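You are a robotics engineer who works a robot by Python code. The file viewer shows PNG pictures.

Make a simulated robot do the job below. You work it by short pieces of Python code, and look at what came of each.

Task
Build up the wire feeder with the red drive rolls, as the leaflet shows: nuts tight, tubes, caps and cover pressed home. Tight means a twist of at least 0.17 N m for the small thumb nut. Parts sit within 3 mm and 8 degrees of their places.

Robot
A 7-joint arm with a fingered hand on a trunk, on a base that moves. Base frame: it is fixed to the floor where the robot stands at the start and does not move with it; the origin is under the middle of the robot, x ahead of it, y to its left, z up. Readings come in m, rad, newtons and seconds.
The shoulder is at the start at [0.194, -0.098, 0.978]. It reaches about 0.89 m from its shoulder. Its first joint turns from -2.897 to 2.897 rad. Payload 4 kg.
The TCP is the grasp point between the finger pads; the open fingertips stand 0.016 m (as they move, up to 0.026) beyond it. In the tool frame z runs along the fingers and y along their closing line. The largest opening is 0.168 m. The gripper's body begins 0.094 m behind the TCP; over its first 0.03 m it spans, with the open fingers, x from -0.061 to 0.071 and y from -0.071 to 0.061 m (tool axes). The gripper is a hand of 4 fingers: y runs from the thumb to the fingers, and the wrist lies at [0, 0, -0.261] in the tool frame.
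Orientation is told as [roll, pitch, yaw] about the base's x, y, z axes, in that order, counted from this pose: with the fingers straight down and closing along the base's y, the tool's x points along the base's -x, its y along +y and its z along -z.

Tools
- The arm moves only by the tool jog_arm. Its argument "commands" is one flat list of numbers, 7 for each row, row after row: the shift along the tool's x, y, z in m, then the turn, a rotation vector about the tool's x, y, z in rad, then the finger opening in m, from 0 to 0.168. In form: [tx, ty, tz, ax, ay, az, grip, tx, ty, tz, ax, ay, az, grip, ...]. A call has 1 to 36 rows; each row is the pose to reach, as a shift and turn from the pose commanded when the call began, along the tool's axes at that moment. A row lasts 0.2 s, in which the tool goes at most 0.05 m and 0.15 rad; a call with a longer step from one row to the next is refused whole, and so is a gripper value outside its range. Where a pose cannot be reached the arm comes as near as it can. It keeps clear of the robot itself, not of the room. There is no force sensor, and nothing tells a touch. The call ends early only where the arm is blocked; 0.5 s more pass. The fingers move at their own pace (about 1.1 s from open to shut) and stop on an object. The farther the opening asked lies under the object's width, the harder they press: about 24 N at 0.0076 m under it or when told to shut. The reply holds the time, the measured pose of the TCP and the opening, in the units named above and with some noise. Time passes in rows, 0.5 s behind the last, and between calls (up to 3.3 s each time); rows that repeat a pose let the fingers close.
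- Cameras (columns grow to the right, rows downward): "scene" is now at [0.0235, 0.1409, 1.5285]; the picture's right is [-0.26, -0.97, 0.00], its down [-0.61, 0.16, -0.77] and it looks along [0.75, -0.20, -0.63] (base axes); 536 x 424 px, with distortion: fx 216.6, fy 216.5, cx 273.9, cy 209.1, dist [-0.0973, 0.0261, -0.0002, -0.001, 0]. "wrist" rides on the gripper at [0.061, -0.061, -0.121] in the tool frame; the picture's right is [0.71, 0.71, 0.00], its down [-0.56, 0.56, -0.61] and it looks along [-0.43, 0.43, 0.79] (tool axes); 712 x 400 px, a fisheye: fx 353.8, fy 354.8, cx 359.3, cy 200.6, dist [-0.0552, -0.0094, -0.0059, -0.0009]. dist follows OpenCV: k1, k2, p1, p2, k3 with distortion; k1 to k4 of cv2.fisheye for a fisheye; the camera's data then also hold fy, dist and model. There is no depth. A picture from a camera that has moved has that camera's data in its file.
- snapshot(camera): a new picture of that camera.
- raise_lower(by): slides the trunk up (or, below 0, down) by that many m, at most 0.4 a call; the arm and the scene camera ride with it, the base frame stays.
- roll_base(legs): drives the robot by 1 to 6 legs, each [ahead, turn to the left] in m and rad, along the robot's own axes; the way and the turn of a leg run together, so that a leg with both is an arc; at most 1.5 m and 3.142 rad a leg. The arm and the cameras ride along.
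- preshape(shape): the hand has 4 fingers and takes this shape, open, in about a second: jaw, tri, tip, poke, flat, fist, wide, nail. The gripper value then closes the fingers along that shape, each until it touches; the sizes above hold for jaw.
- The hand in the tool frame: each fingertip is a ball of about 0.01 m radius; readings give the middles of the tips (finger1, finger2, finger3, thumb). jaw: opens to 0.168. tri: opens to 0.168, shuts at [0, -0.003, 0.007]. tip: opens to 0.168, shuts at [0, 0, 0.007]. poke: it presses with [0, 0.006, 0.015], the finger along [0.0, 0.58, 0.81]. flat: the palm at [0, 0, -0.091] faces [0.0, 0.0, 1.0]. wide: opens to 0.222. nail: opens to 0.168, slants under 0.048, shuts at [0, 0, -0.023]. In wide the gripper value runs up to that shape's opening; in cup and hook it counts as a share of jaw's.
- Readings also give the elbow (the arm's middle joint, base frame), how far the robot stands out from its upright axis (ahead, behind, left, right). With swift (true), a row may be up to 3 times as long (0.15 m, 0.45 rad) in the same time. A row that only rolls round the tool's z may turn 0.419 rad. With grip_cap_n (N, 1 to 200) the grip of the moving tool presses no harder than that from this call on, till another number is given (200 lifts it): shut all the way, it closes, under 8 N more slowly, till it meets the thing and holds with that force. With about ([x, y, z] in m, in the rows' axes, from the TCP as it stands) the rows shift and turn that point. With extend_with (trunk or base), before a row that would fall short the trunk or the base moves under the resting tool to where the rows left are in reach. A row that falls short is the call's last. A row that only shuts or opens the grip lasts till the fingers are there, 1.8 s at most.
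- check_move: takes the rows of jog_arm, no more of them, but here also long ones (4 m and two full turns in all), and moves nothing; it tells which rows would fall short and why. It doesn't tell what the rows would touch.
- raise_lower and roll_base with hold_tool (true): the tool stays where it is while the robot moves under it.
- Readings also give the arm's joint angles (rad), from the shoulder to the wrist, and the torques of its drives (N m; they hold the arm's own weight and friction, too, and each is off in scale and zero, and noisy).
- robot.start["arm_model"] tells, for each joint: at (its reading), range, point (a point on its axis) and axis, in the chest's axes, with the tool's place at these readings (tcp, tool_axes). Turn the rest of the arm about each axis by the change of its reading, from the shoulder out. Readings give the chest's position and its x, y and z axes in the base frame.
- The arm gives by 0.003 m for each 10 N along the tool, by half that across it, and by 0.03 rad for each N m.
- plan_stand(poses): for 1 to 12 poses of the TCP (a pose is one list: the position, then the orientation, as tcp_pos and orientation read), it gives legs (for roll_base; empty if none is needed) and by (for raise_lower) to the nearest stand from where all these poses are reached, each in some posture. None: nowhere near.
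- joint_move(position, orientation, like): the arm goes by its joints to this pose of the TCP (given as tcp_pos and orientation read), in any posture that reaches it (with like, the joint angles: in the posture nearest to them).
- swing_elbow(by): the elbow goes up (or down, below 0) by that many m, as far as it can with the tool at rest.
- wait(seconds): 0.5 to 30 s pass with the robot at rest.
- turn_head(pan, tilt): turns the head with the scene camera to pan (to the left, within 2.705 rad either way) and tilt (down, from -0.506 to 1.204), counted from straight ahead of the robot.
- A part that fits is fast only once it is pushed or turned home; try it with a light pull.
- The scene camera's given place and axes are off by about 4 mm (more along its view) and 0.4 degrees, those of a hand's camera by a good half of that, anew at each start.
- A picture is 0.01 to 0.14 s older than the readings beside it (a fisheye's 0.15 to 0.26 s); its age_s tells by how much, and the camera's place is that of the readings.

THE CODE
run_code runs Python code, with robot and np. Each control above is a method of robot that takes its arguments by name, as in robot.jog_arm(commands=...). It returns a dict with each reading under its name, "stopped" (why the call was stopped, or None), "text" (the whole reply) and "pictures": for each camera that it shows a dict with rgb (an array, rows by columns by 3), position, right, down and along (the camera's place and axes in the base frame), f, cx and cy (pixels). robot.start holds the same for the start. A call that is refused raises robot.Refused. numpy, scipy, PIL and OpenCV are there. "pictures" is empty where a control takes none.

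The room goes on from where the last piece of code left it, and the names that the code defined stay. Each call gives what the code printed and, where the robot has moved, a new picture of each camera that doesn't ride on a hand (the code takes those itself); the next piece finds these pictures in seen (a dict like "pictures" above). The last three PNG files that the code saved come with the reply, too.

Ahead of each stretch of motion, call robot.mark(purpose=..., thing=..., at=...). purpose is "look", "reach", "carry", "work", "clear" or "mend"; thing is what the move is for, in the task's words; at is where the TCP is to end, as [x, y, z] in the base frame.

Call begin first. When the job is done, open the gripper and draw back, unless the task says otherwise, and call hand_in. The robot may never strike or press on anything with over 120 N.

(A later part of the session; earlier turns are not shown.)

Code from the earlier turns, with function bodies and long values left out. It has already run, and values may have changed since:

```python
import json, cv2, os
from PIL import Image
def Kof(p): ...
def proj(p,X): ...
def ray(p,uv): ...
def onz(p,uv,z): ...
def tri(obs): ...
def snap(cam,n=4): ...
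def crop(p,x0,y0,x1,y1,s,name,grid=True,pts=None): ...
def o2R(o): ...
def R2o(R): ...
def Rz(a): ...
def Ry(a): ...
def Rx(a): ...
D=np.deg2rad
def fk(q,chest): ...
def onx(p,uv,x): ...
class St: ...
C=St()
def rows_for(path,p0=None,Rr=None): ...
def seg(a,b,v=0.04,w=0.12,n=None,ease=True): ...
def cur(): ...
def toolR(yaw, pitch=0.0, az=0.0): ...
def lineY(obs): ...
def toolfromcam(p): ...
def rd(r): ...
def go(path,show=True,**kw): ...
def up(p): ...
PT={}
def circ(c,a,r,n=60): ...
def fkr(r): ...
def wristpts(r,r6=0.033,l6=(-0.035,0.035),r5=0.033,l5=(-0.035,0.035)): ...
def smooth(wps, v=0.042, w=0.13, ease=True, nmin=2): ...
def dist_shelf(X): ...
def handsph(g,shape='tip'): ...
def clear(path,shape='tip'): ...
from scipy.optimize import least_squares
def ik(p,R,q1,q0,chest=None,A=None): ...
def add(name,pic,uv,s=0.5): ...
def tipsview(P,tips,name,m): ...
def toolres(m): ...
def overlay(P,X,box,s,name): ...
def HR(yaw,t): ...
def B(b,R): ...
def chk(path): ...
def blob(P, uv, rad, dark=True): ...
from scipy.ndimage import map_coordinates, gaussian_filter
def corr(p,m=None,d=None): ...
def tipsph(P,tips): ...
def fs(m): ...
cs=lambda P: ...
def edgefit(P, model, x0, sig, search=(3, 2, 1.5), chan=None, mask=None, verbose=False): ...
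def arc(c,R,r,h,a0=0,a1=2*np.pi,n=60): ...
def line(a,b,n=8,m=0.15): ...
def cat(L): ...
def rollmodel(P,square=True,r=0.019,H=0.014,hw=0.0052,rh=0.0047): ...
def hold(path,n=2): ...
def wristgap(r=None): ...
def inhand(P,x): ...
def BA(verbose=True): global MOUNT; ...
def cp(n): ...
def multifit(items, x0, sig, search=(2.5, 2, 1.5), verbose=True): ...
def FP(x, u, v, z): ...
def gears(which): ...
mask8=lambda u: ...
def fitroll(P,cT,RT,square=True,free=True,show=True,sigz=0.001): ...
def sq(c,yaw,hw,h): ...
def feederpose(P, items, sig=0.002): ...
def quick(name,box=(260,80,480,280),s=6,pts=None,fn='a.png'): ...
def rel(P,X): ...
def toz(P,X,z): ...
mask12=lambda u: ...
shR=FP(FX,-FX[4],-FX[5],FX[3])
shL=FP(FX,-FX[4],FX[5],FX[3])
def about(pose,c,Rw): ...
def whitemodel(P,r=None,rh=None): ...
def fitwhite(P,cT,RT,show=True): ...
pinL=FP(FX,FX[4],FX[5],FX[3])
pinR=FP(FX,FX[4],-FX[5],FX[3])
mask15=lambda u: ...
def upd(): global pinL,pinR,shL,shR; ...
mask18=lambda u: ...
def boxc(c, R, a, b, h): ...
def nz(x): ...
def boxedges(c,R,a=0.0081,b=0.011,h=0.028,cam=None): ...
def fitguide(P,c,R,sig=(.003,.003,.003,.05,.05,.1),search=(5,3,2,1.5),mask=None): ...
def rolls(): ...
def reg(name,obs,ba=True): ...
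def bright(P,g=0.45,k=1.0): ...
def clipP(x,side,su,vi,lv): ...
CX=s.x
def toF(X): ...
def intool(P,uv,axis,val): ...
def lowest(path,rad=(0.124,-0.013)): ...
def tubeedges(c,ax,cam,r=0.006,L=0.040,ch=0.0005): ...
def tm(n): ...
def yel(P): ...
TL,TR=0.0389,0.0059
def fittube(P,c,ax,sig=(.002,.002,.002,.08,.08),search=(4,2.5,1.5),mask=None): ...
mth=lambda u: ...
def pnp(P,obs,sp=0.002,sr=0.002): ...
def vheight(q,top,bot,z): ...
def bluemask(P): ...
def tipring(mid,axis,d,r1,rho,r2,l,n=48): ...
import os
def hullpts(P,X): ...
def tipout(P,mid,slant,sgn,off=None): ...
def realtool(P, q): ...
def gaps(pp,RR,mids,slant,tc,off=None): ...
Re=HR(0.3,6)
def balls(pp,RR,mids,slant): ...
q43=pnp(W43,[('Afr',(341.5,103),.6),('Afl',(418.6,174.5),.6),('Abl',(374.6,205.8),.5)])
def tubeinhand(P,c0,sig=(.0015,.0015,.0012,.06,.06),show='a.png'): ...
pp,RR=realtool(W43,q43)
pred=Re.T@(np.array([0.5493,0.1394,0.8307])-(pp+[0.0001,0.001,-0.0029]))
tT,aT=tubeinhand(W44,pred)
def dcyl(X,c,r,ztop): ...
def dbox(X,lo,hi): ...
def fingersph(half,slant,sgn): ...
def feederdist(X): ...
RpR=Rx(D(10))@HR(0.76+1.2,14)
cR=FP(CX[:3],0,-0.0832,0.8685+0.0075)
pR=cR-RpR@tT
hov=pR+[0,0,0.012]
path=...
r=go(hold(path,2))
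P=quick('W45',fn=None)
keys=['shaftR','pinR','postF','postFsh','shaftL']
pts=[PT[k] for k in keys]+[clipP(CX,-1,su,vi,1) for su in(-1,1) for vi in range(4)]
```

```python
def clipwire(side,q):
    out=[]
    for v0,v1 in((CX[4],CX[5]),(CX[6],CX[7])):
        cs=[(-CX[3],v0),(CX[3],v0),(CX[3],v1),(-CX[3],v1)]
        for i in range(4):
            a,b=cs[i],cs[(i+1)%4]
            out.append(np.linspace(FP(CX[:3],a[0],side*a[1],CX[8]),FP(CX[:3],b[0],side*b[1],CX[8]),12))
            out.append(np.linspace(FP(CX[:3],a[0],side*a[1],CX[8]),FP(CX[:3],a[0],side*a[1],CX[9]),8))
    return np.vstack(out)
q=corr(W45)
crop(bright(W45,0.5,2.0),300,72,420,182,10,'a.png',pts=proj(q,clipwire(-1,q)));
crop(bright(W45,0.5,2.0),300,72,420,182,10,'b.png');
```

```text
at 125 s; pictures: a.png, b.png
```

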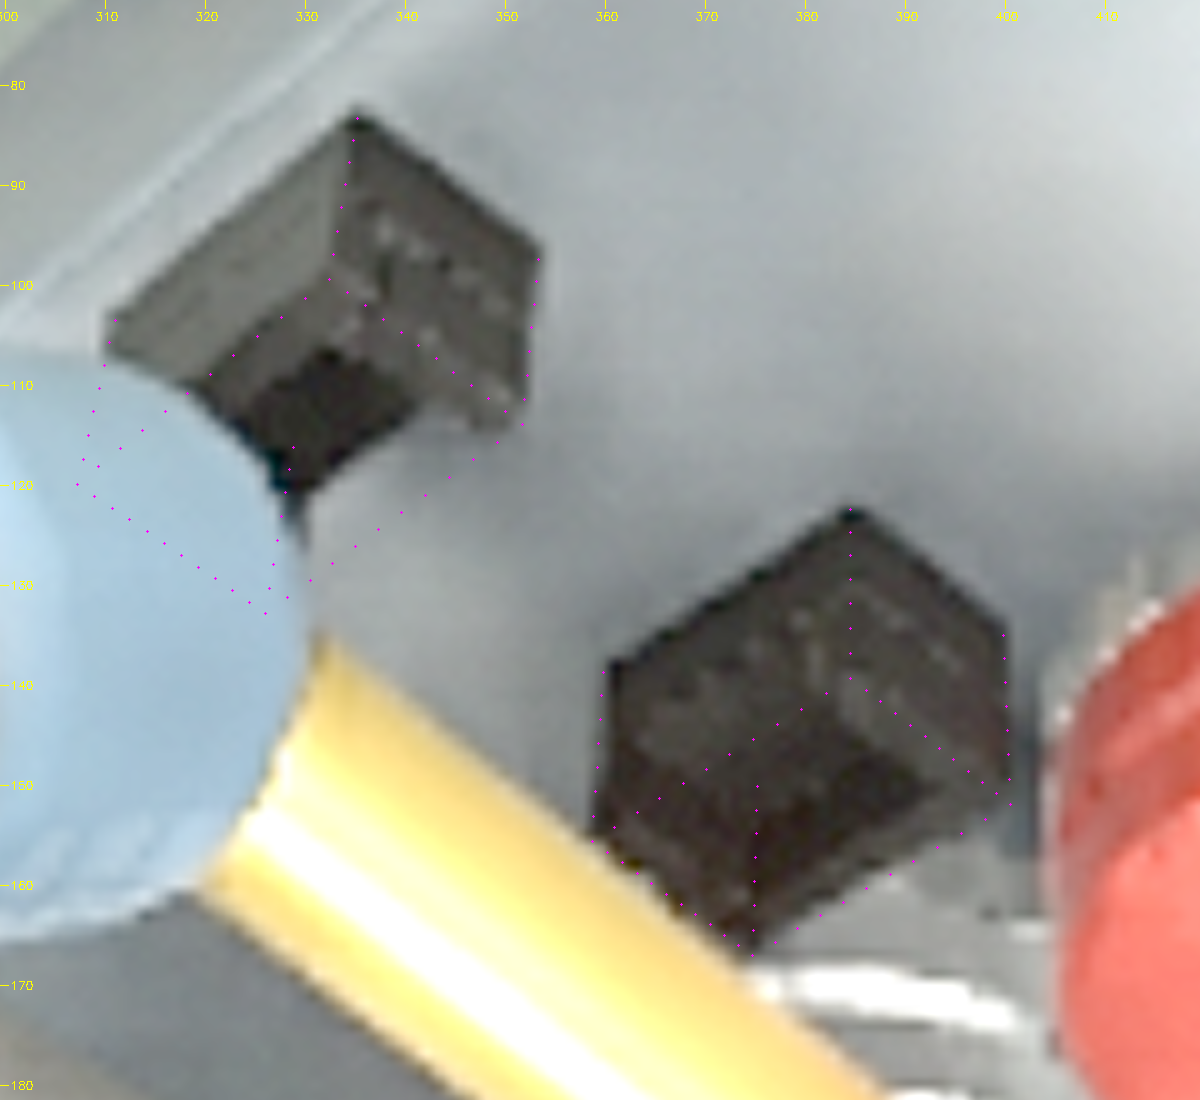

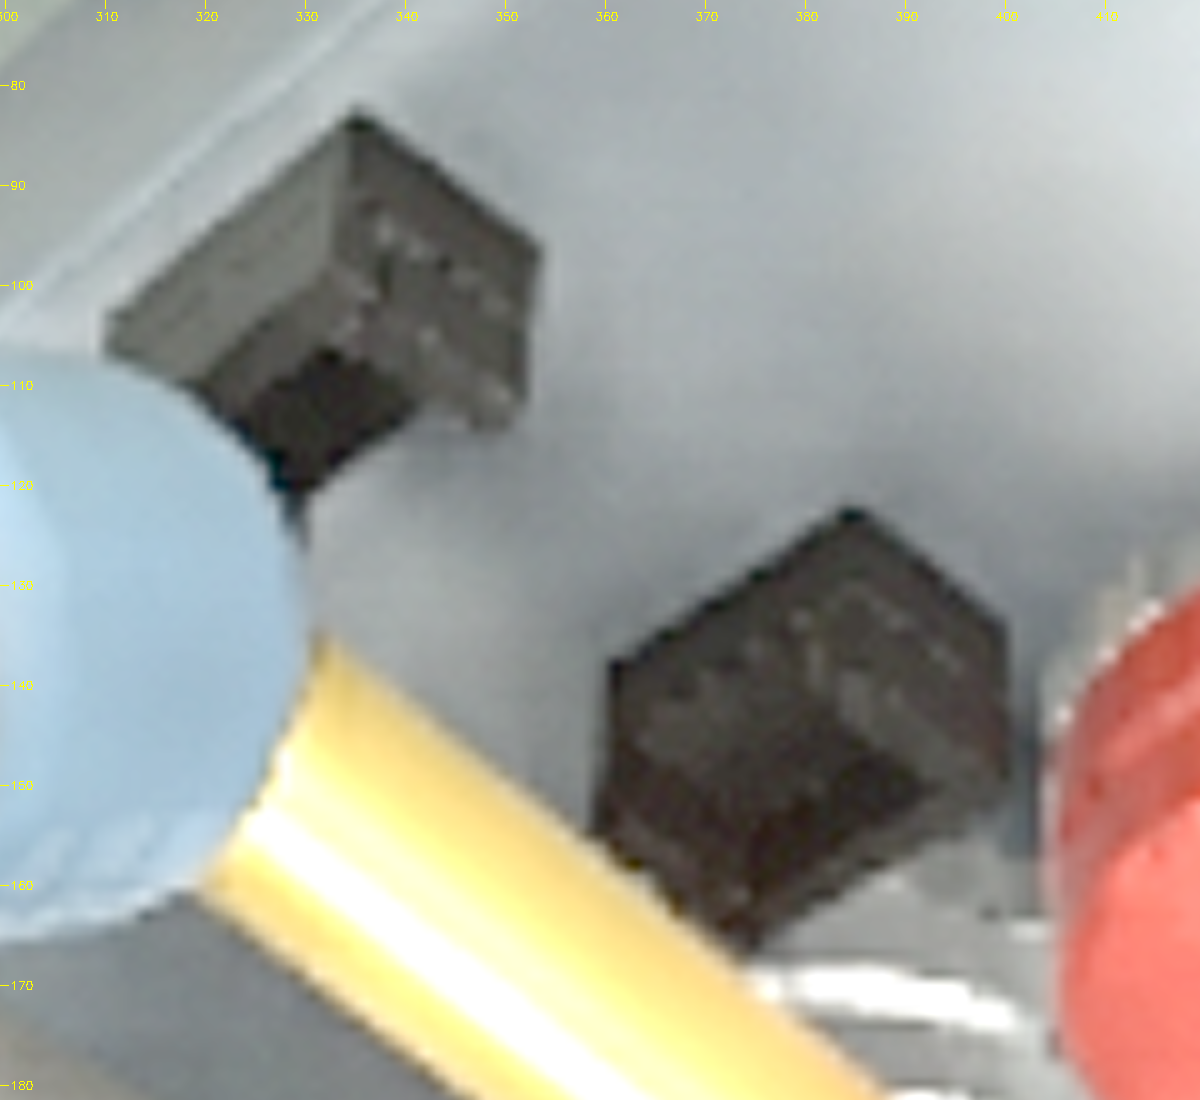

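```python
cp_=lambda side,su,vi,lv: clipP(CX,side,su,vi,lv)
obs=[(cp_(-1,-1,3,0),(335.2,82.4),.5),(cp_(-1,-1,2,0),(353.6,96.3),.5),(cp_(-1,1,3,0),(310.2,103),.5),(cp_(-1,-1,1,0),(384.5,122.1),.5),(cp_(-1,-1,0,0),(400,134),.5),(cp_(-1,1,1,0),(360.2,138),.5),(cp_(-1,1,0,1),(374.3,166.7),.5),('shaftR',(444,183.3),.7)]
q45=pnp(W45,obs); pp,RR=realtool(W45,q45)
c=pp+RR@tT; a=RR@aT
def infeeder(c): return np.r_[(c[:2]-CX[:2])@Rz(CX[2])[:2,:2],c[2]-0.8685]
print('tube centre (u,v,h)',infeeder(c).round(4),'ends',infeeder(c+a*0.0195).round(4),infeeder(c-a*0.0195).round(4),'real-cmd',(pp-C.p).round(4))
pR2=C.p+(cR-c)
print(pR2-pR)
path=[(pR2+[0,0,0.005],RpR,0.0),(pR2+[0,0,0.0015],RpR,0.0),(pR2,RpR,0.0)]
r=go(hold(path,2)); print(r['fingertips'])
P=quick('W46',fn=None); q=corr(P); pp,RR=toolfromcam(P)
crop(bright(P,0.5,1.6),295,85,425,215,9,'a.png',pts=np.vstack([proj(q,clipwire(-1,q)),proj(q,tubeedges(pp+RR@tT,RR@aT,q['position'],TR,TL)[0])]));
c=pp+RR@tT; print(infeeder(c).round(4))
```

```text
pose fix mm/mrad [ 0.64  0.7  -0.53  0.05 -0.24  0.29] sd [0.35 0.33 0.5 ] max res 0.9
tube centre (u,v,h) [ 0.0012 -0.0813  0.0189] ends [ 0.0002 -0.0621  0.0221] [ 0.0022 -0.1005  0.0157] real-cmd [ 0.0012  0.0019 -0.0006]
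[-0.00119019 -0.00194167  0.00059542]
t 125.6 tcp [0.6701 0.2367 0.8862] err mm [ 0.5  0.7 -1.1] rot err deg [ 0.17 -0.03 -0.04] w 0.0388 
 q [1.342, -1.719, 0.562, 1.602, -0.082, 0.675, -1.101] tau [0.63, 0.04, -15.1, -6.16, -0.12, -0.46, 0.04] trunk [-0.551, 0.039]
[[0.0981, -0.0002, 0.0049], [0.0, 0.0254, 0.0061], [-0.1077, -0.0002, -0.0002], [0.0003, -0.0265, 0.0059]]
[-0.0014 -0.0841  0.0058]
at 126 s; pictures: scene, a.png
```

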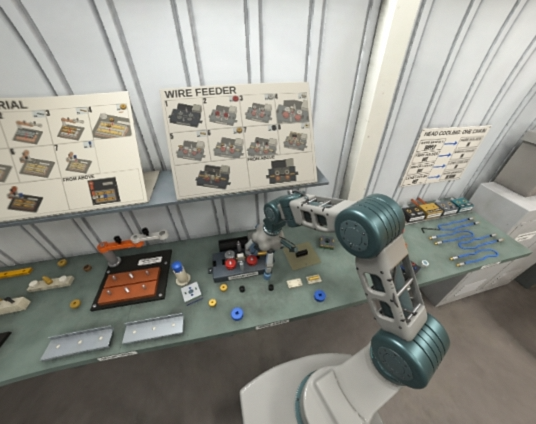

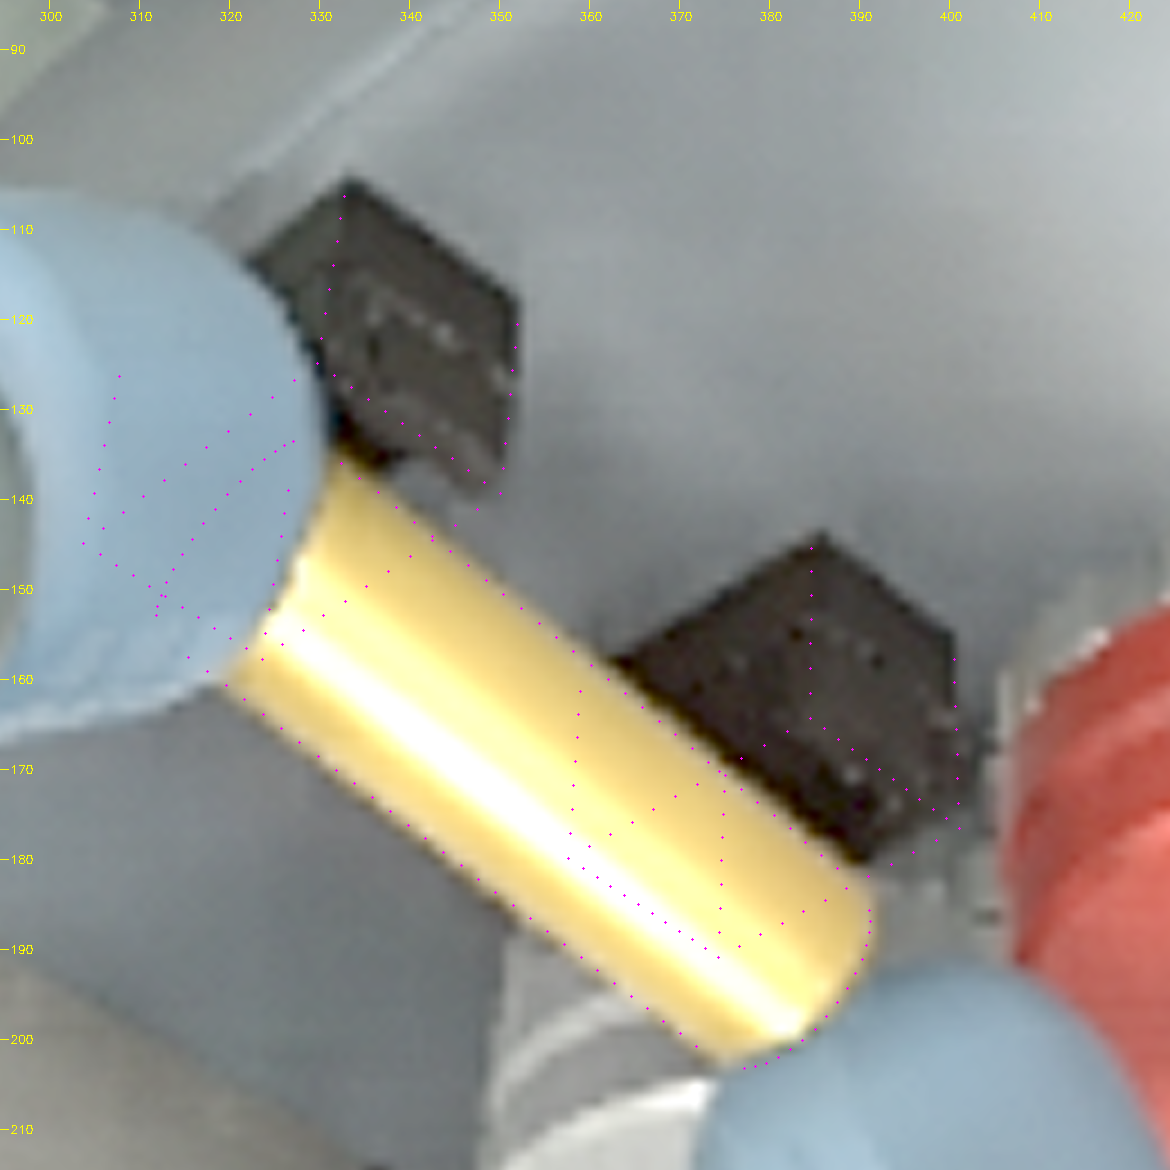

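```python
obs=[(cp_(-1,-1,3,0),(333.6,104.2),.5),(cp_(-1,-1,2,0),(352.5,118.2),.5),(cp_(-1,-1,1,0),(385.7,143.7),.5),(cp_(-1,-1,0,0),(400.6,155.5),.5),(cp_(-1,-1,2,1),(350.3,137.6),.8),(cp_(-1,-1,0,1),(401.3,174.8),1.0)]
q46=pnp(W46,obs); pp,RR=realtool(W46,q46)
c=pp+RR@tT; a=RR@aT
print('tube centre (u,v,h)',infeeder(c).round(4),'ends',infeeder(c+a*0.0195).round(4),infeeder(c-a*0.0195).round(4),'real-cmd',(pp-C.p).round(4))
for sgn in(1,-1):
    S=fingersph(0.0285,29,sgn); X=pp+S[:,:3]@RR.T; print(sgn,(feederdist(X).min(0)-S[:,3]).min().round(4))
```

```text
pose fix mm/mrad [ 0.5   0.21  0.89  0.04 -0.14  0.09] sd [0.52 0.5  0.73] max res 1.1
tube centre (u,v,h) [-0.0009 -0.0839  0.0067] ends [-0.0018 -0.0647  0.0099] [ 1.000e-04 -1.031e-01  3.500e-03] real-cmd [ 0.0003  0.0012 -0.0014]
1 -0.0005
-1 0.0007
at 126 s; pictures: none, as the robot has not moved
```

```python
eo=C.p+RpR@(tT-aT*0.0195)
p1,R1,_=about(cur(),eo,Rz(D(-2.0))); p1=p1+[0,0.0005,0.0002]
robot.mark(purpose='carry',thing='brass tube',at=list(p1))
go([(p1,R1,0.0),(p1,R1,0.0)],show=False)
robot.mark(purpose='clear',thing='brass tube',at=list(p1+[0,0,0.008]))
r=go([(p1,R1,0.0445),(p1,R1,0.0445),(p1+[0,0,0.003],R1,0.046),(p1+[0,0,0.008],R1,0.046),(p1+[0,0,0.008],R1,0.046),(p1+[0,0,0.008],R1,0.046)])
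P=quick('W47',fn=None); q=corr(P)
seatR=FP(CX[:3],0,-0.0825,0.8685); axF=np.r_[Rz(CX[2])[:2,1],0]
crop(bright(P,0.5,1.4),295,75,425,205,9,'a.png',pts=np.vstack([proj(q,clipwire(-1,q)),proj(q,tubeedges(seatR,axF,q['position'],TR,TL)[0])]));
```

```text
t 128.1 tcp [0.6694 0.2371 0.8946] err mm [-0.9  0.5 -0.9] rot err deg [ 0.11 -0.03  0.  ] w 0.0463 
 q [1.333, -1.721, 0.543, 1.602, -0.066, 0.695, -1.066] tau [0.09, 0.06, -14.34, -6.31, -0.02, -0.4, 0.05] trunk [-0.551, 0.039]
at 128 s; pictures: scene, a.png
```

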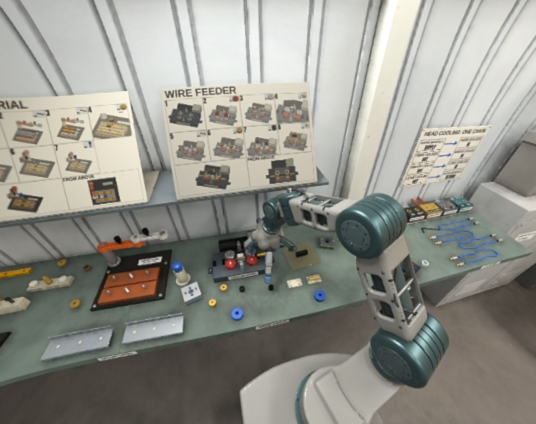

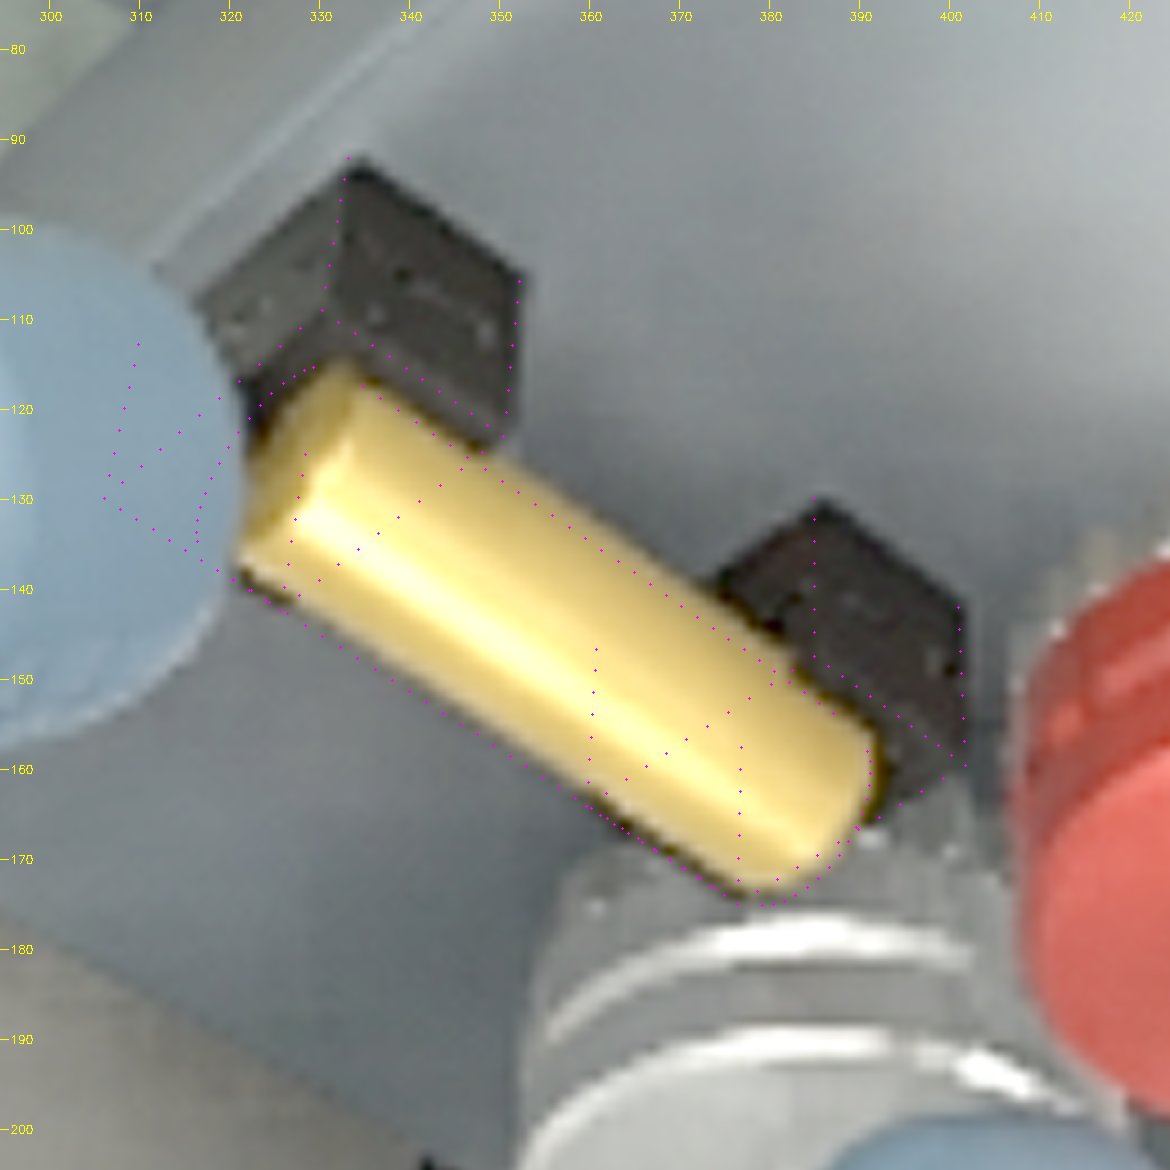

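```python
obs=[(cp_(-1,-1,3,0),(334.6,92.0),.5),(cp_(-1,-1,2,0),(353,105.2),.5),(cp_(-1,-1,1,0),(386,129.8),.5),(cp_(-1,-1,0,0),(402,141.3),.5),(cp_(-1,-1,3,1),(331.7,108.6),.8)]
q47=pnp(W47,obs)
def tubeseat(q,side,mask=None,su=.0003):
    m=lambda x: tubeedges(FP(CX[:3],x[0],side*x[1],0.8685+x[2]),axF+np.array([0,0,x[3]]),q['position'],TR,TL)
    x,sd=multifit([(dict(yel(q),done=True),m,mask)],np.array([0,0.0825,0,0.]),np.array([su,.001,.002,.05]),search=(3,2,1.5))
    print('u,v,h mm',(x[:3]*1000).round(2),'tilt',np.rad2deg(x[3]).round(1),'sd',(sd[:3]*1000).round(2)); return x
x47=tubeseat(q47,-1,lambda u:u[:,0]>325)
pp,RR=realtool(W47,q47); off=pp-C.p; print('real-cmd',off.round(4))
Rp=HR(0.76,14)
BC=np.array([0.0015,-0.0015,0.0040])   # middle between the two tip balls, tool frame
top=FP(CX[:3],0,-0.0825,0.8685+x47[2]+0.006+0.011)
pc=top-Rp@BC-off*[1,1,0]
print(pc,C.p)
```

```text
pose fix mm/mrad [ 0.2  -0.51  0.54  0.08  0.01 -0.07] sd [0.55 0.48 0.81] max res 0.7
n [68] med 0.413
u,v,h mm [-0.62 82.68  0.26] tilt -1.2 sd [0.5  0.49 0.64]
real-cmd [ 0.0002  0.0009 -0.0007]
[0.67227787 0.23956517 0.8900018 ] [0.67030036 0.23657098 0.89552221]
at 128 s; pictures: none, as the robot has not moved
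```

```python
pc[2]=0.889
robot.mark(purpose='work',thing='brass tube',at=list(pc-[0,0,0.003]))
Rh=Rx(D(4))@Rp
path=[(np.array([0.6715,0.2385,0.8975]),Rh,0.046),(np.array([pc[0],pc[1],0.897]),Rp,0.02),(np.array([pc[0],pc[1],0.895]),Rp,0.0)]
path+=[(pc+[0,0,dz],Rp,0.0) for dz in(0.002,-0.001,-0.004,-0.007,-0.009)]
print(clear(path)); r=go(hold(path,2),grip_cap_n=8); print(r['fingertips'],wristgap())
P=quick('W48',fn=None); q=corr(P)
crop(bright(P,0.5,1.4),295,85,425,215,7,'a.png',pts=np.vstack([proj(q,clipwire(-1,q)),proj(q,tubeedges(seatR,axF,q['position'],TR,TL)[0])]));
```

```text
[0.013 0.012 0.013 0.013 0.014 0.015 0.016 0.017]
t 130.6 tcp [0.6745 0.2399 0.8911] err mm [ 2.2  0.3 11.1] rot err deg [-0.16 -0.84 -0.34] w 0.0188 
 q [1.208, -1.742, 0.562, 1.576, 0.197, 0.778, -1.155] tau [-1.55, -1.28, -4.33, -0.23, -1.21, 0.58, 0.12] trunk [-0.551, 0.039]
[[0.1092, 0.0004, -0.0019], [-0.0003, 0.0186, 0.0069], [-0.11, -0.0002, -0.0029], [-0.0001, -0.019, 0.0061]] 0.0207
at 131 s; pictures: scene, a.png
```

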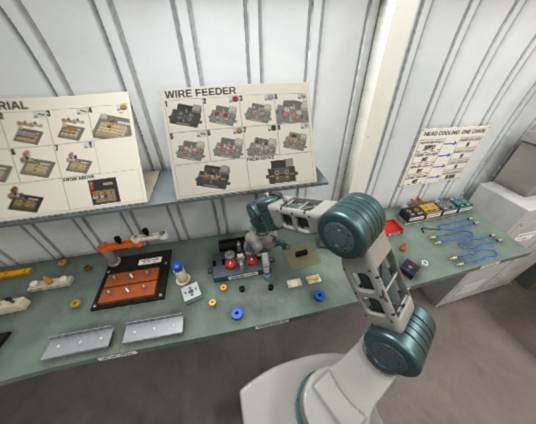

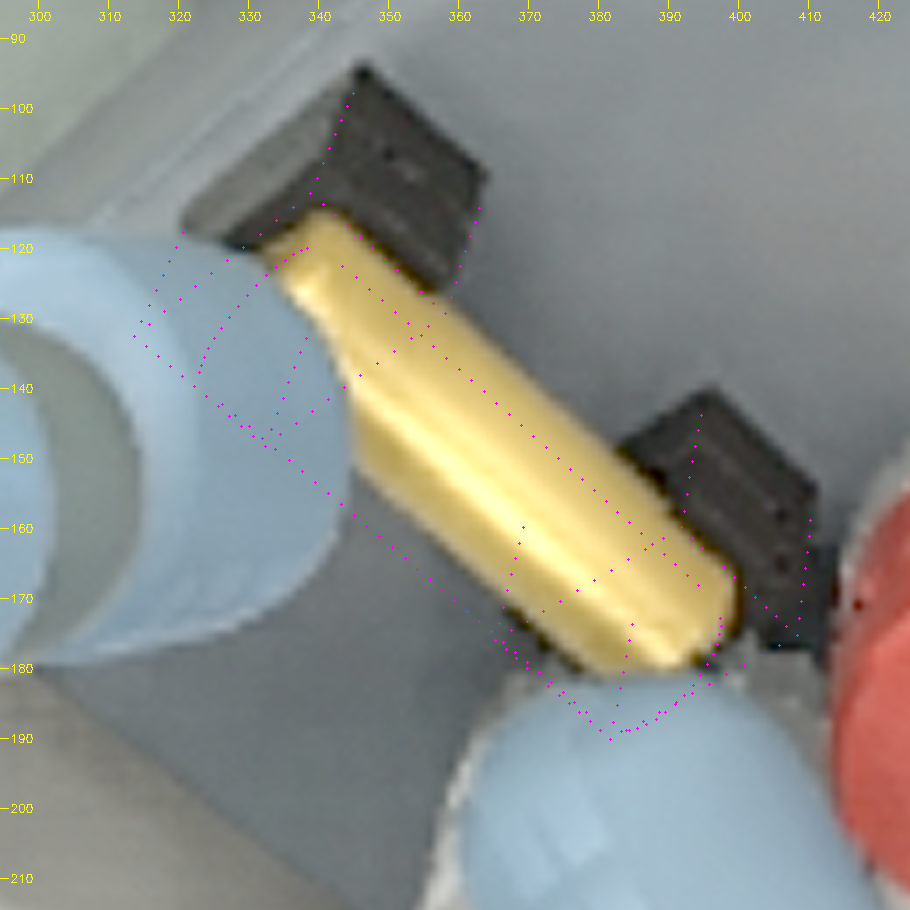

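```python
obs=[(cp_(-1,-1,3,0),(346.3,93.3),.5),(cp_(-1,-1,2,0),(364.3,109.3),.5),(cp_(-1,1,3,0),(320.3,114.7),.6),(cp_(-1,-1,1,0),(396,140),.5),(cp_(-1,-1,0,0),(411.3,154),.5)]
q48=pnp(W48,obs); pp,RR=realtool(W48,q48); print((pp-C.p).round(4))
x48=tubeseat(q48,-1,lambda u:(u[:,0]>347)&(u[:,1]<178))
for sgn,half in((1,0.0186),(-1,0.019)):
    S=fingersph(half,32,sgn); X=pp+S[:,:3]@RR.T; f=infeeder(X[0])
    dv=max(abs(abs(f[1])-x48[1])-0.0195,0); dr=np.hypot(f[0]-x48[0],f[2]-x48[2])-0.0059
    print(sgn,f.round(4),'to tube',round(np.hypot(dv,dr)-0.0114,4),'to others',(feederdist(X)-S[:,3]).min(1).round(4))
crop(bright(W48,0.6,1.1),300,85,460,245,6,'a.png');
```

```text
pose fix mm/mrad [ 1.67  1.19  0.84  0.67  0.34 -0.46] sd [0.47 0.32 0.75] max res 2.0
[0.0016 0.0007 0.01  ]
n [50] med 0.27999999999999997
u,v,h mm [-5.64 86.5   6.73] tilt 0.2 sd [0.94 0.91 1.34]
1 [ 0.0016 -0.0625  0.0171] to tube -0.0033 to others [0.0038 0.0649 0.0015 0.0656 0.0125 0.0788 0.0105 0.0774 0.0062 0.0244]
-1 [ 0.0014 -0.1032  0.0172] to tube -0.0047 to others [0.0369 0.1134 0.0356 0.1128 0.0521 0.1291 0.0489 0.1267 0.0251 0.0063]
at 131 s; pictures: a.png
```

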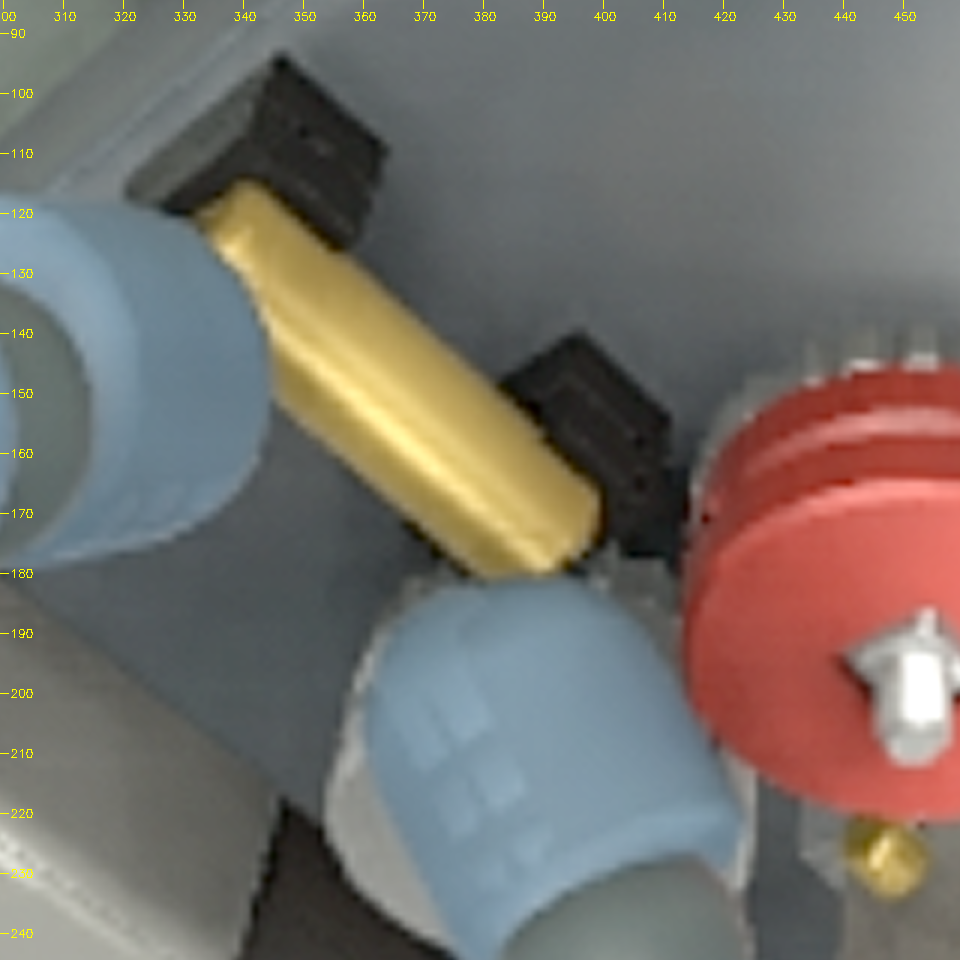

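```python
pu=np.array([0.6705,0.2375,0.903])
robot.mark(purpose='clear',thing='brass tube',at=list(pu))
path=[(np.array([pc[0],pc[1],0.890]),Rp,0.02),(np.array([0.6715,0.239,0.898]),Rp,0.03),(pu,Rp,0.052)]
r=go(hold(path,2)); print(wristgap())
P=quick('W49',fn=None); q=corr(P)
crop(bright(P,0.6,1.2),310,65,440,195,9,'a.png',pts=np.vstack([proj(q,clipwire(-1,q))]));
crop(bright(W47,0.6,1.2),300,75,430,205,9,'b.png');
```

```text
t 131.7 tcp [0.6701 0.2385 0.9027] err mm [-0.4  1.  -0.3] rot err deg [ 0.   -0.09 -0.07] w 0.0508 
 q [1.203, -1.731, 0.532, 1.578, 0.192, 0.813, -1.162] tau [-0.07, 0.58, -14.31, -6.6, 0.26, -0.14, 0.03] trunk [-0.551, 0.039]
0.0145
at 132 s; pictures: scene, a.png, b.png
```

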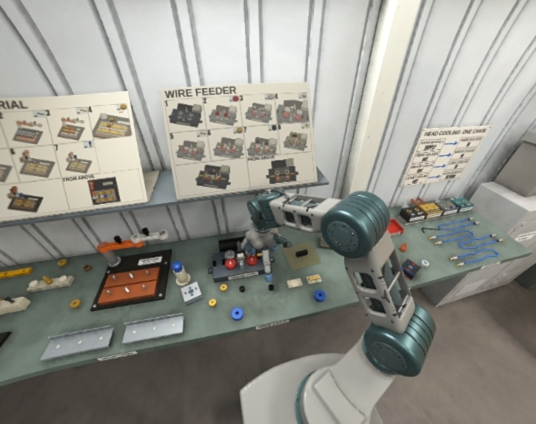

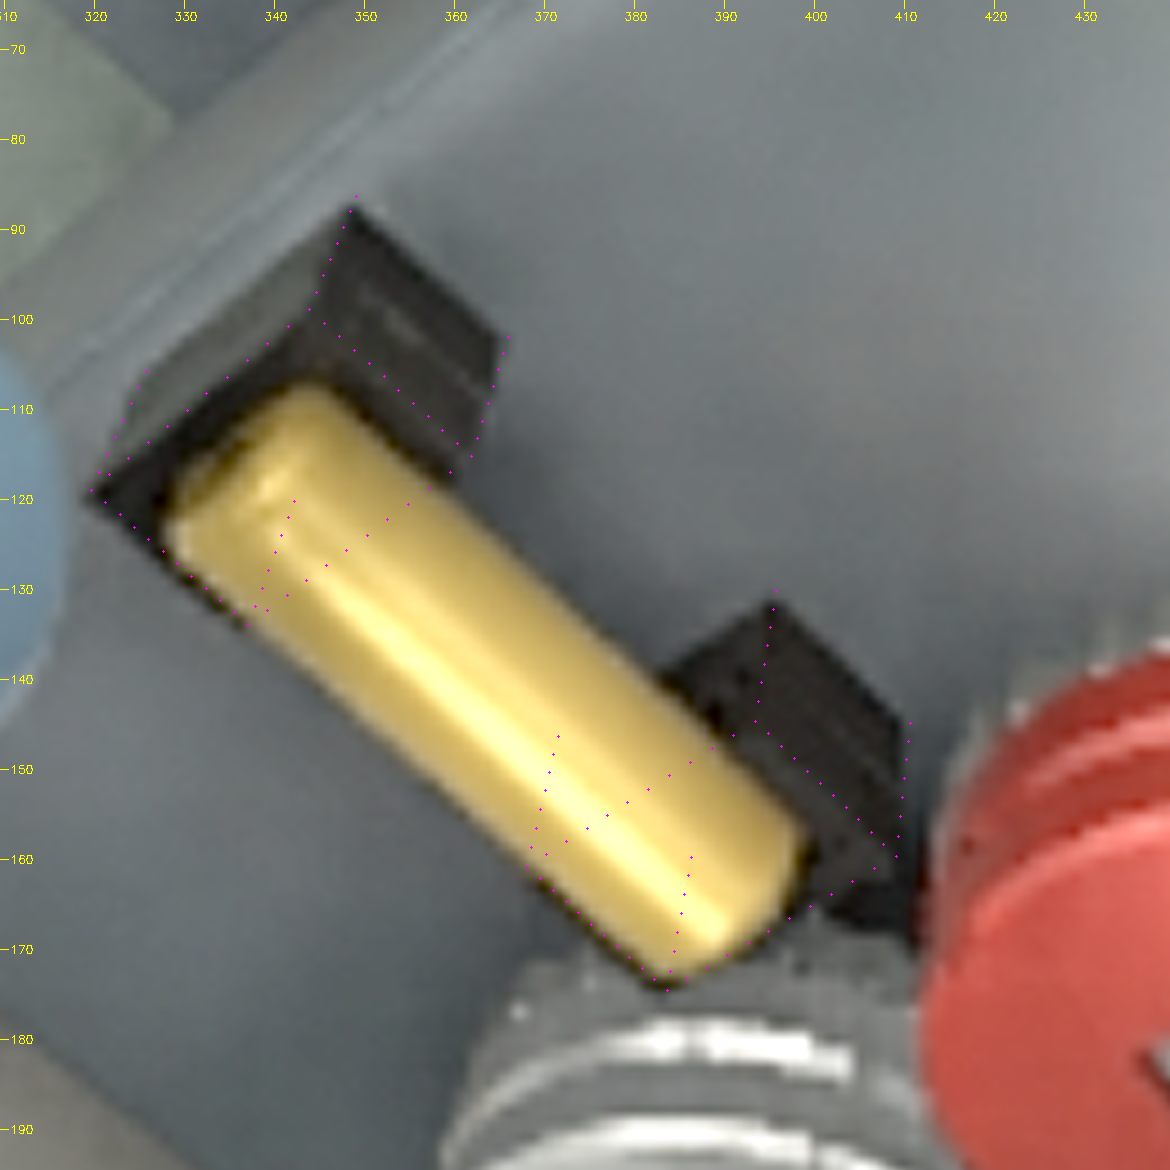

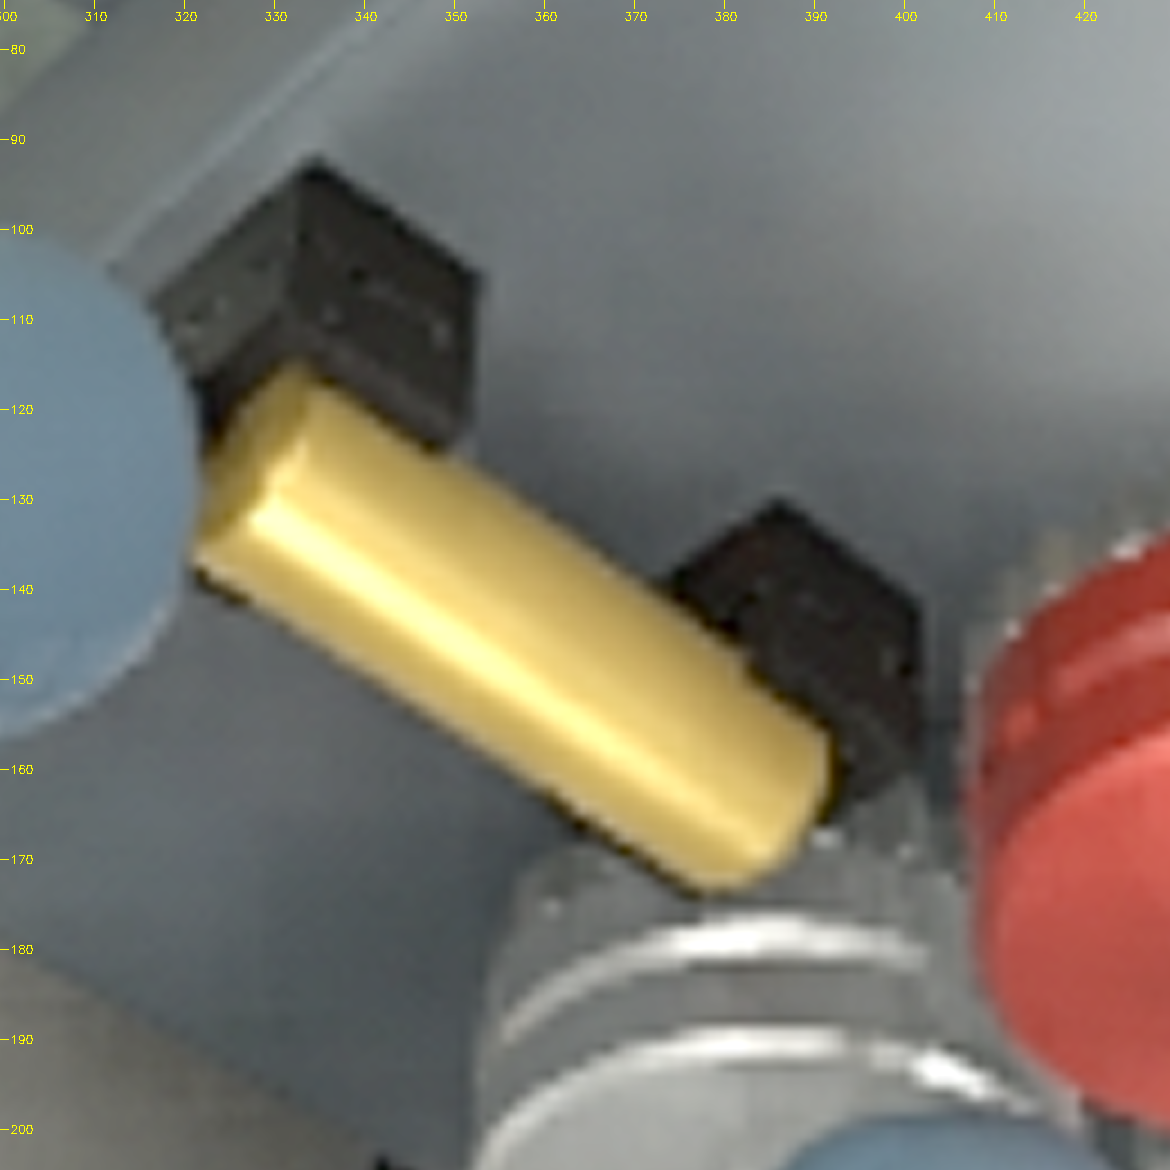

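```python
def regclips(P,side,mask=None,show=None):
    # camera fix from the outer silhouette edges of the clips and their bottoms
    q0=corr(P); Es=[]
    for v0,v1 in((CX[4],CX[5]),(CX[6],CX[7])):
        f=lambda su,v,z: FP(CX[:3],su*CX[3],side*v,z)
        vlo,vhi=(v1,v0) if side<0 else (v0,v1)   # vlo: the -y end
        Es+=[line(f(-1,vlo,CX[9]),f(-1,vhi,CX[9]),12,0.12),line(f(-1,vhi,CX[9]),f(-1,vhi,CX[8]),10,0.15),line(f(-1,vlo,CX[9]),f(-0.1,vlo,CX[9]),10,0.12)]
    X,T=cat(Es); im=gaussian_filter(P['rgb'].astype(float).mean(2),0.5); d=np.zeros(6)
    for sr in(3,1.5,1.2):
        q=corr(P,None,d); u=proj(q,X); t=proj(q,X+T*1e-4)-u; t/=np.linalg.norm(t,axis=1)[:,None]; n=np.c_[-t[:,1],t[:,0]]
        ds=np.arange(-sr-.5,sr+.51,.1); pts=u[:,None]+ds[None,:,None]*n[:,None]; pr=map_coordinates(im,[pts[...,1],pts[...,0]],order=3)
        g=np.abs(pr[:,10:]-pr[:,:-10]); k=g.argmax(1); ok=(k>0)&(k<g.shape[1]-1)&(g.max(1)>4)
        if mask is not None: ok&=mask(u)
        tg=u+ds[5:-5][k][:,None]*n
        s=least_squares(lambda d:np.r_[((proj(corr(P,None,d),X)-tg)*n).sum(1)[ok]/0.4,d/0.002],d,loss='soft_l1',x_scale=1e-3); d=s.x
    print('clips fix',(d*1000).round(2),'n',ok.sum(),'res',(np.median(np.abs(s.fun[:-6]))*.4).round(2))
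    q=corr(P,None,d); q['done']=True
    if show: crop(bright(P,0.6,1.3),*show,'a.png',pts=proj(q,X))
    return q
def tubeh(q,side,mask=None):
    m=lambda x: tubeedges(FP(CX[:3],0,side*x[0],0.8685+x[1]),axF+np.array([0,0,x[2]]),q['position'],x[3],TL)
    x,sd=multifit([(q,m,mask)],np.array([0.0825,0,0.,0.006]),np.array([.001,.002,.05,.0003]),search=(2.5,1.5,1.2))
    print('v,h,r mm',(x[[0,1,3]]*1000).round(2),'tilt',np.rad2deg(x[2]).round(1),'sd',(sd[:2]*1000).round(2)); return x
for P,mk in((W47,lambda u:u[:,0]>325),(W48,lambda u:(u[:,0]>347)&(u[:,1]<178)),(W49,None)):
    tubeh(regclips(P,-1),-1,mk)
```

```text
clips fix [ 0.54 -0.12  0.08 -0.43 -0.12  0.82] n 64 res 0.1
n [62] med 0.08399999999999999
v,h,r mm [83.13 -0.71  5.92] tilt -0.1 sd [0.15 0.08]
clips fix [ 1.85  1.19  1.15  0.21 -0.06 -0.31] n 58 res 0.11
n [53] med 0.189
v,h,r mm [82.34 -0.37  5.9 ] tilt -0.5 sd [0.17 0.11]
clips fix [-0.13 -0.03 -0.19  0.95  0.23 -0.26] n 61 res 0.1
n [91] med 0.189
v,h,r mm [82.75  0.15  5.88] tilt -0.5 sd [0.15 0.09]
at 132 s; pictures: none, as the robot has not moved
```

```python
tiles=[]
for n in (14,26,32,43,17,49):
    P=globals()['W%d'%n]; u=proj(corr(P),[[0.67,0.09,0.83]])[0]; print(n,u.round(0),P['position'].round(3))
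    x0=int(np.clip(u[0]-110,0,712-220)); y0=int(np.clip(u[1]-90,0,400-180))
    o=crop(bright(P,0.7),x0,y0,x0+220,y0+180,3,'/tmp/t.png'); cv2.putText(o,str(n),(560,500),0,1,(255,0,0),2); tiles.append(o)
Image.fromarray(np.vstack([np.hstack(tiles[:2]),np.hstack(tiles[2:4]),np.hstack(tiles[4:])])).save('a.png'); os.remove('/tmp/t.png')
```

```text
14 [ 87. 151.] [0.378 0.24  0.954]
26 [421. 295.] [0.488 0.185 0.996]
32 [422. 288.] [0.484 0.2   0.993]
43 [169. 223.] [0.476 0.078 0.958]
17 [146. 188.] [0.386 0.062 0.952]
49 [193. -57.] [0.584 0.177 1.004]
at 132 s; pictures: a.png
```

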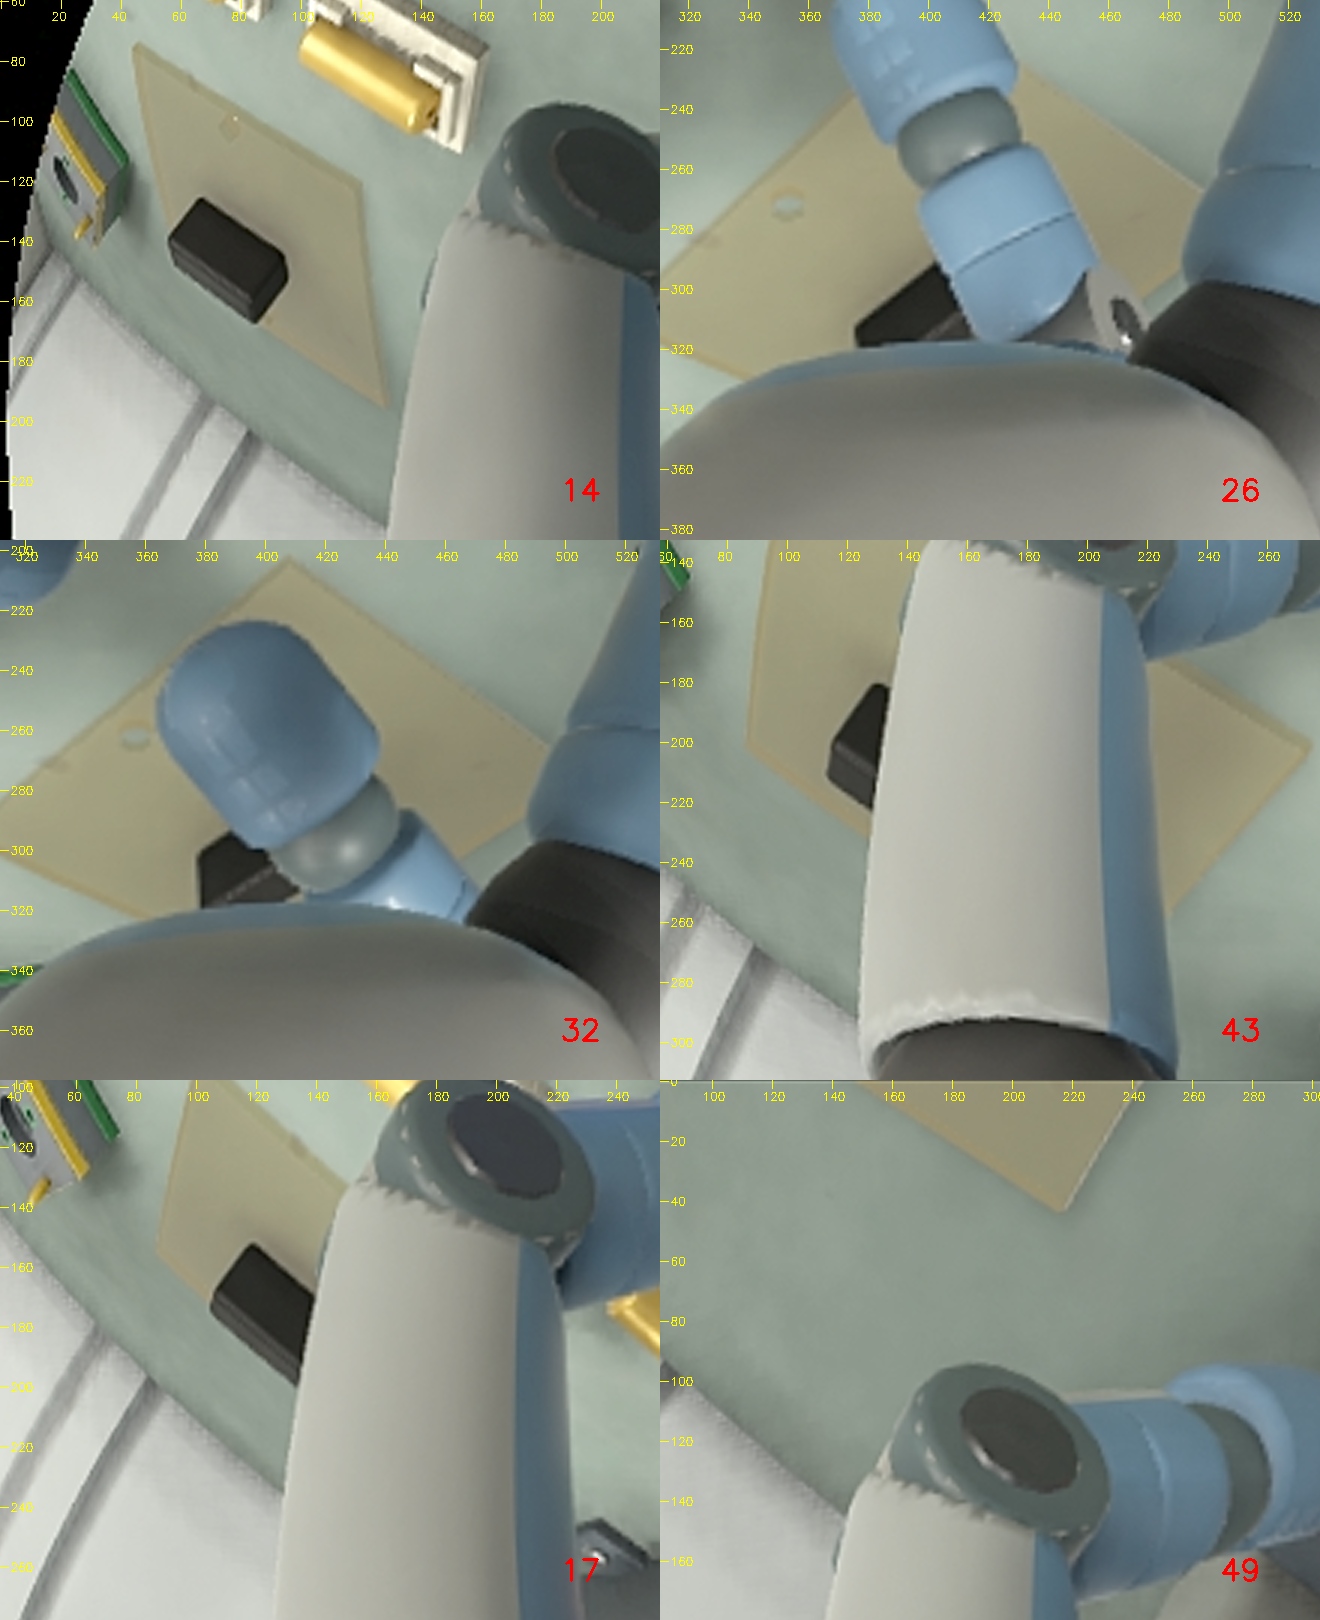

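```python
def CVP(x,u,v,z): return np.r_[x[:2]+Rz(x[2])[:2,:2]@np.array([u,v]),z]
# x: cx,cy,yaw, halfu,halfv,ztop, hu,hv,htop, holeu
def cvpt(x,k):
    su={'F':-1,'R':1}[k[1]]; sv={'R':-1,'L':1,'0':0}[k[2]]
    if k[0]=='p': return CVP(x,su*x[3],sv*x[4],x[5])
    if k[0]=='q': return CVP(x,su*x[3],sv*x[4],0.8197)
    if k[0]=='b': return CVP(x,su*x[6],sv*x[7],x[5])
    if k[0]=='t': return CVP(x,su*x[6],sv*x[7],x[8])
    if k[0]=='h': return CVP(x,su*x[9],0,x[5])
cobs=[(W14,'qFR',(44.5,74.5)),(W14,'qFL',(120,121)),(W14,'pRL',(129,196)),(W14,'bFR',(67,125.5)),(W14,'tFR',(56,139)),(W14,'tRR',(57,147)),(W14,'tRL',(84.5,167.3)),(W14,'bFL',(95,146)),(W14,'hF0',(76,102.5)),
(W32,'qFL',(409,201)),(W32,'hF0',(356.5,263)),(W32,'bFR',(377,301)),(W43,'qFL',(275.5,201)),(W43,'pRR',(87,202)),(W43,'bFR',(130.5,180.3)),(W43,'tFR',(115,202)),(W43,'tRR',(113.3,210.5)),
(W17,'pRR',(87,154)),(W17,'bFR',(118,151.5)),(W17,'tFR',(105.5,168)),(W17,'tRR',(105,174.5)),(W49,'pRL',(216,43.7)),(W26,'hF0',(353.5,272.5)),(W26,'bFR',(376,312.5))]
f=lambda x: np.concatenate([proj(corr(P),cvpt(x,k))[0]-uv for P,k,uv in cobs])
s=least_squares(f,[0.67,0.09,0.14,0.055,0.06,0.824,0.007,0.022,0.838,0.047],loss='soft_l1',x_scale=1e-3); CV=s.x
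print(CV.round(4),np.rad2deg(CV[2])); print(s.fun.round(1).reshape(-1,2).tolist())
```

```text
[0.6688 0.0752 0.1039 0.058  0.0621 0.8235 0.0057 0.0242 0.8439 0.05  ] 5.9546899597690235
[[0.9, -1.0], [1.2, -0.1], [-0.3, 0.7], [0.1, -0.3], [-0.5, 0.9], [0.6, -0.0], [1.1, 0.4], [0.7, -1.2], [-1.3, 0.5], [0.8, 0.3], [0.4, -0.1], [2.7, -0.2], [-0.3, -1.8], [-2.0, -0.0], [-1.1, -1.6], [-0.7, -1.8], [-0.8, -0.6], [-0.8, 2.1], [1.7, 0.5], [1.2, 1.7], [0.2, 0.2], [0.2, -0.9], [-0.6, 0.0], [1.5, -0.6]]
at 132 s; pictures: none, as the robot has not moved
```

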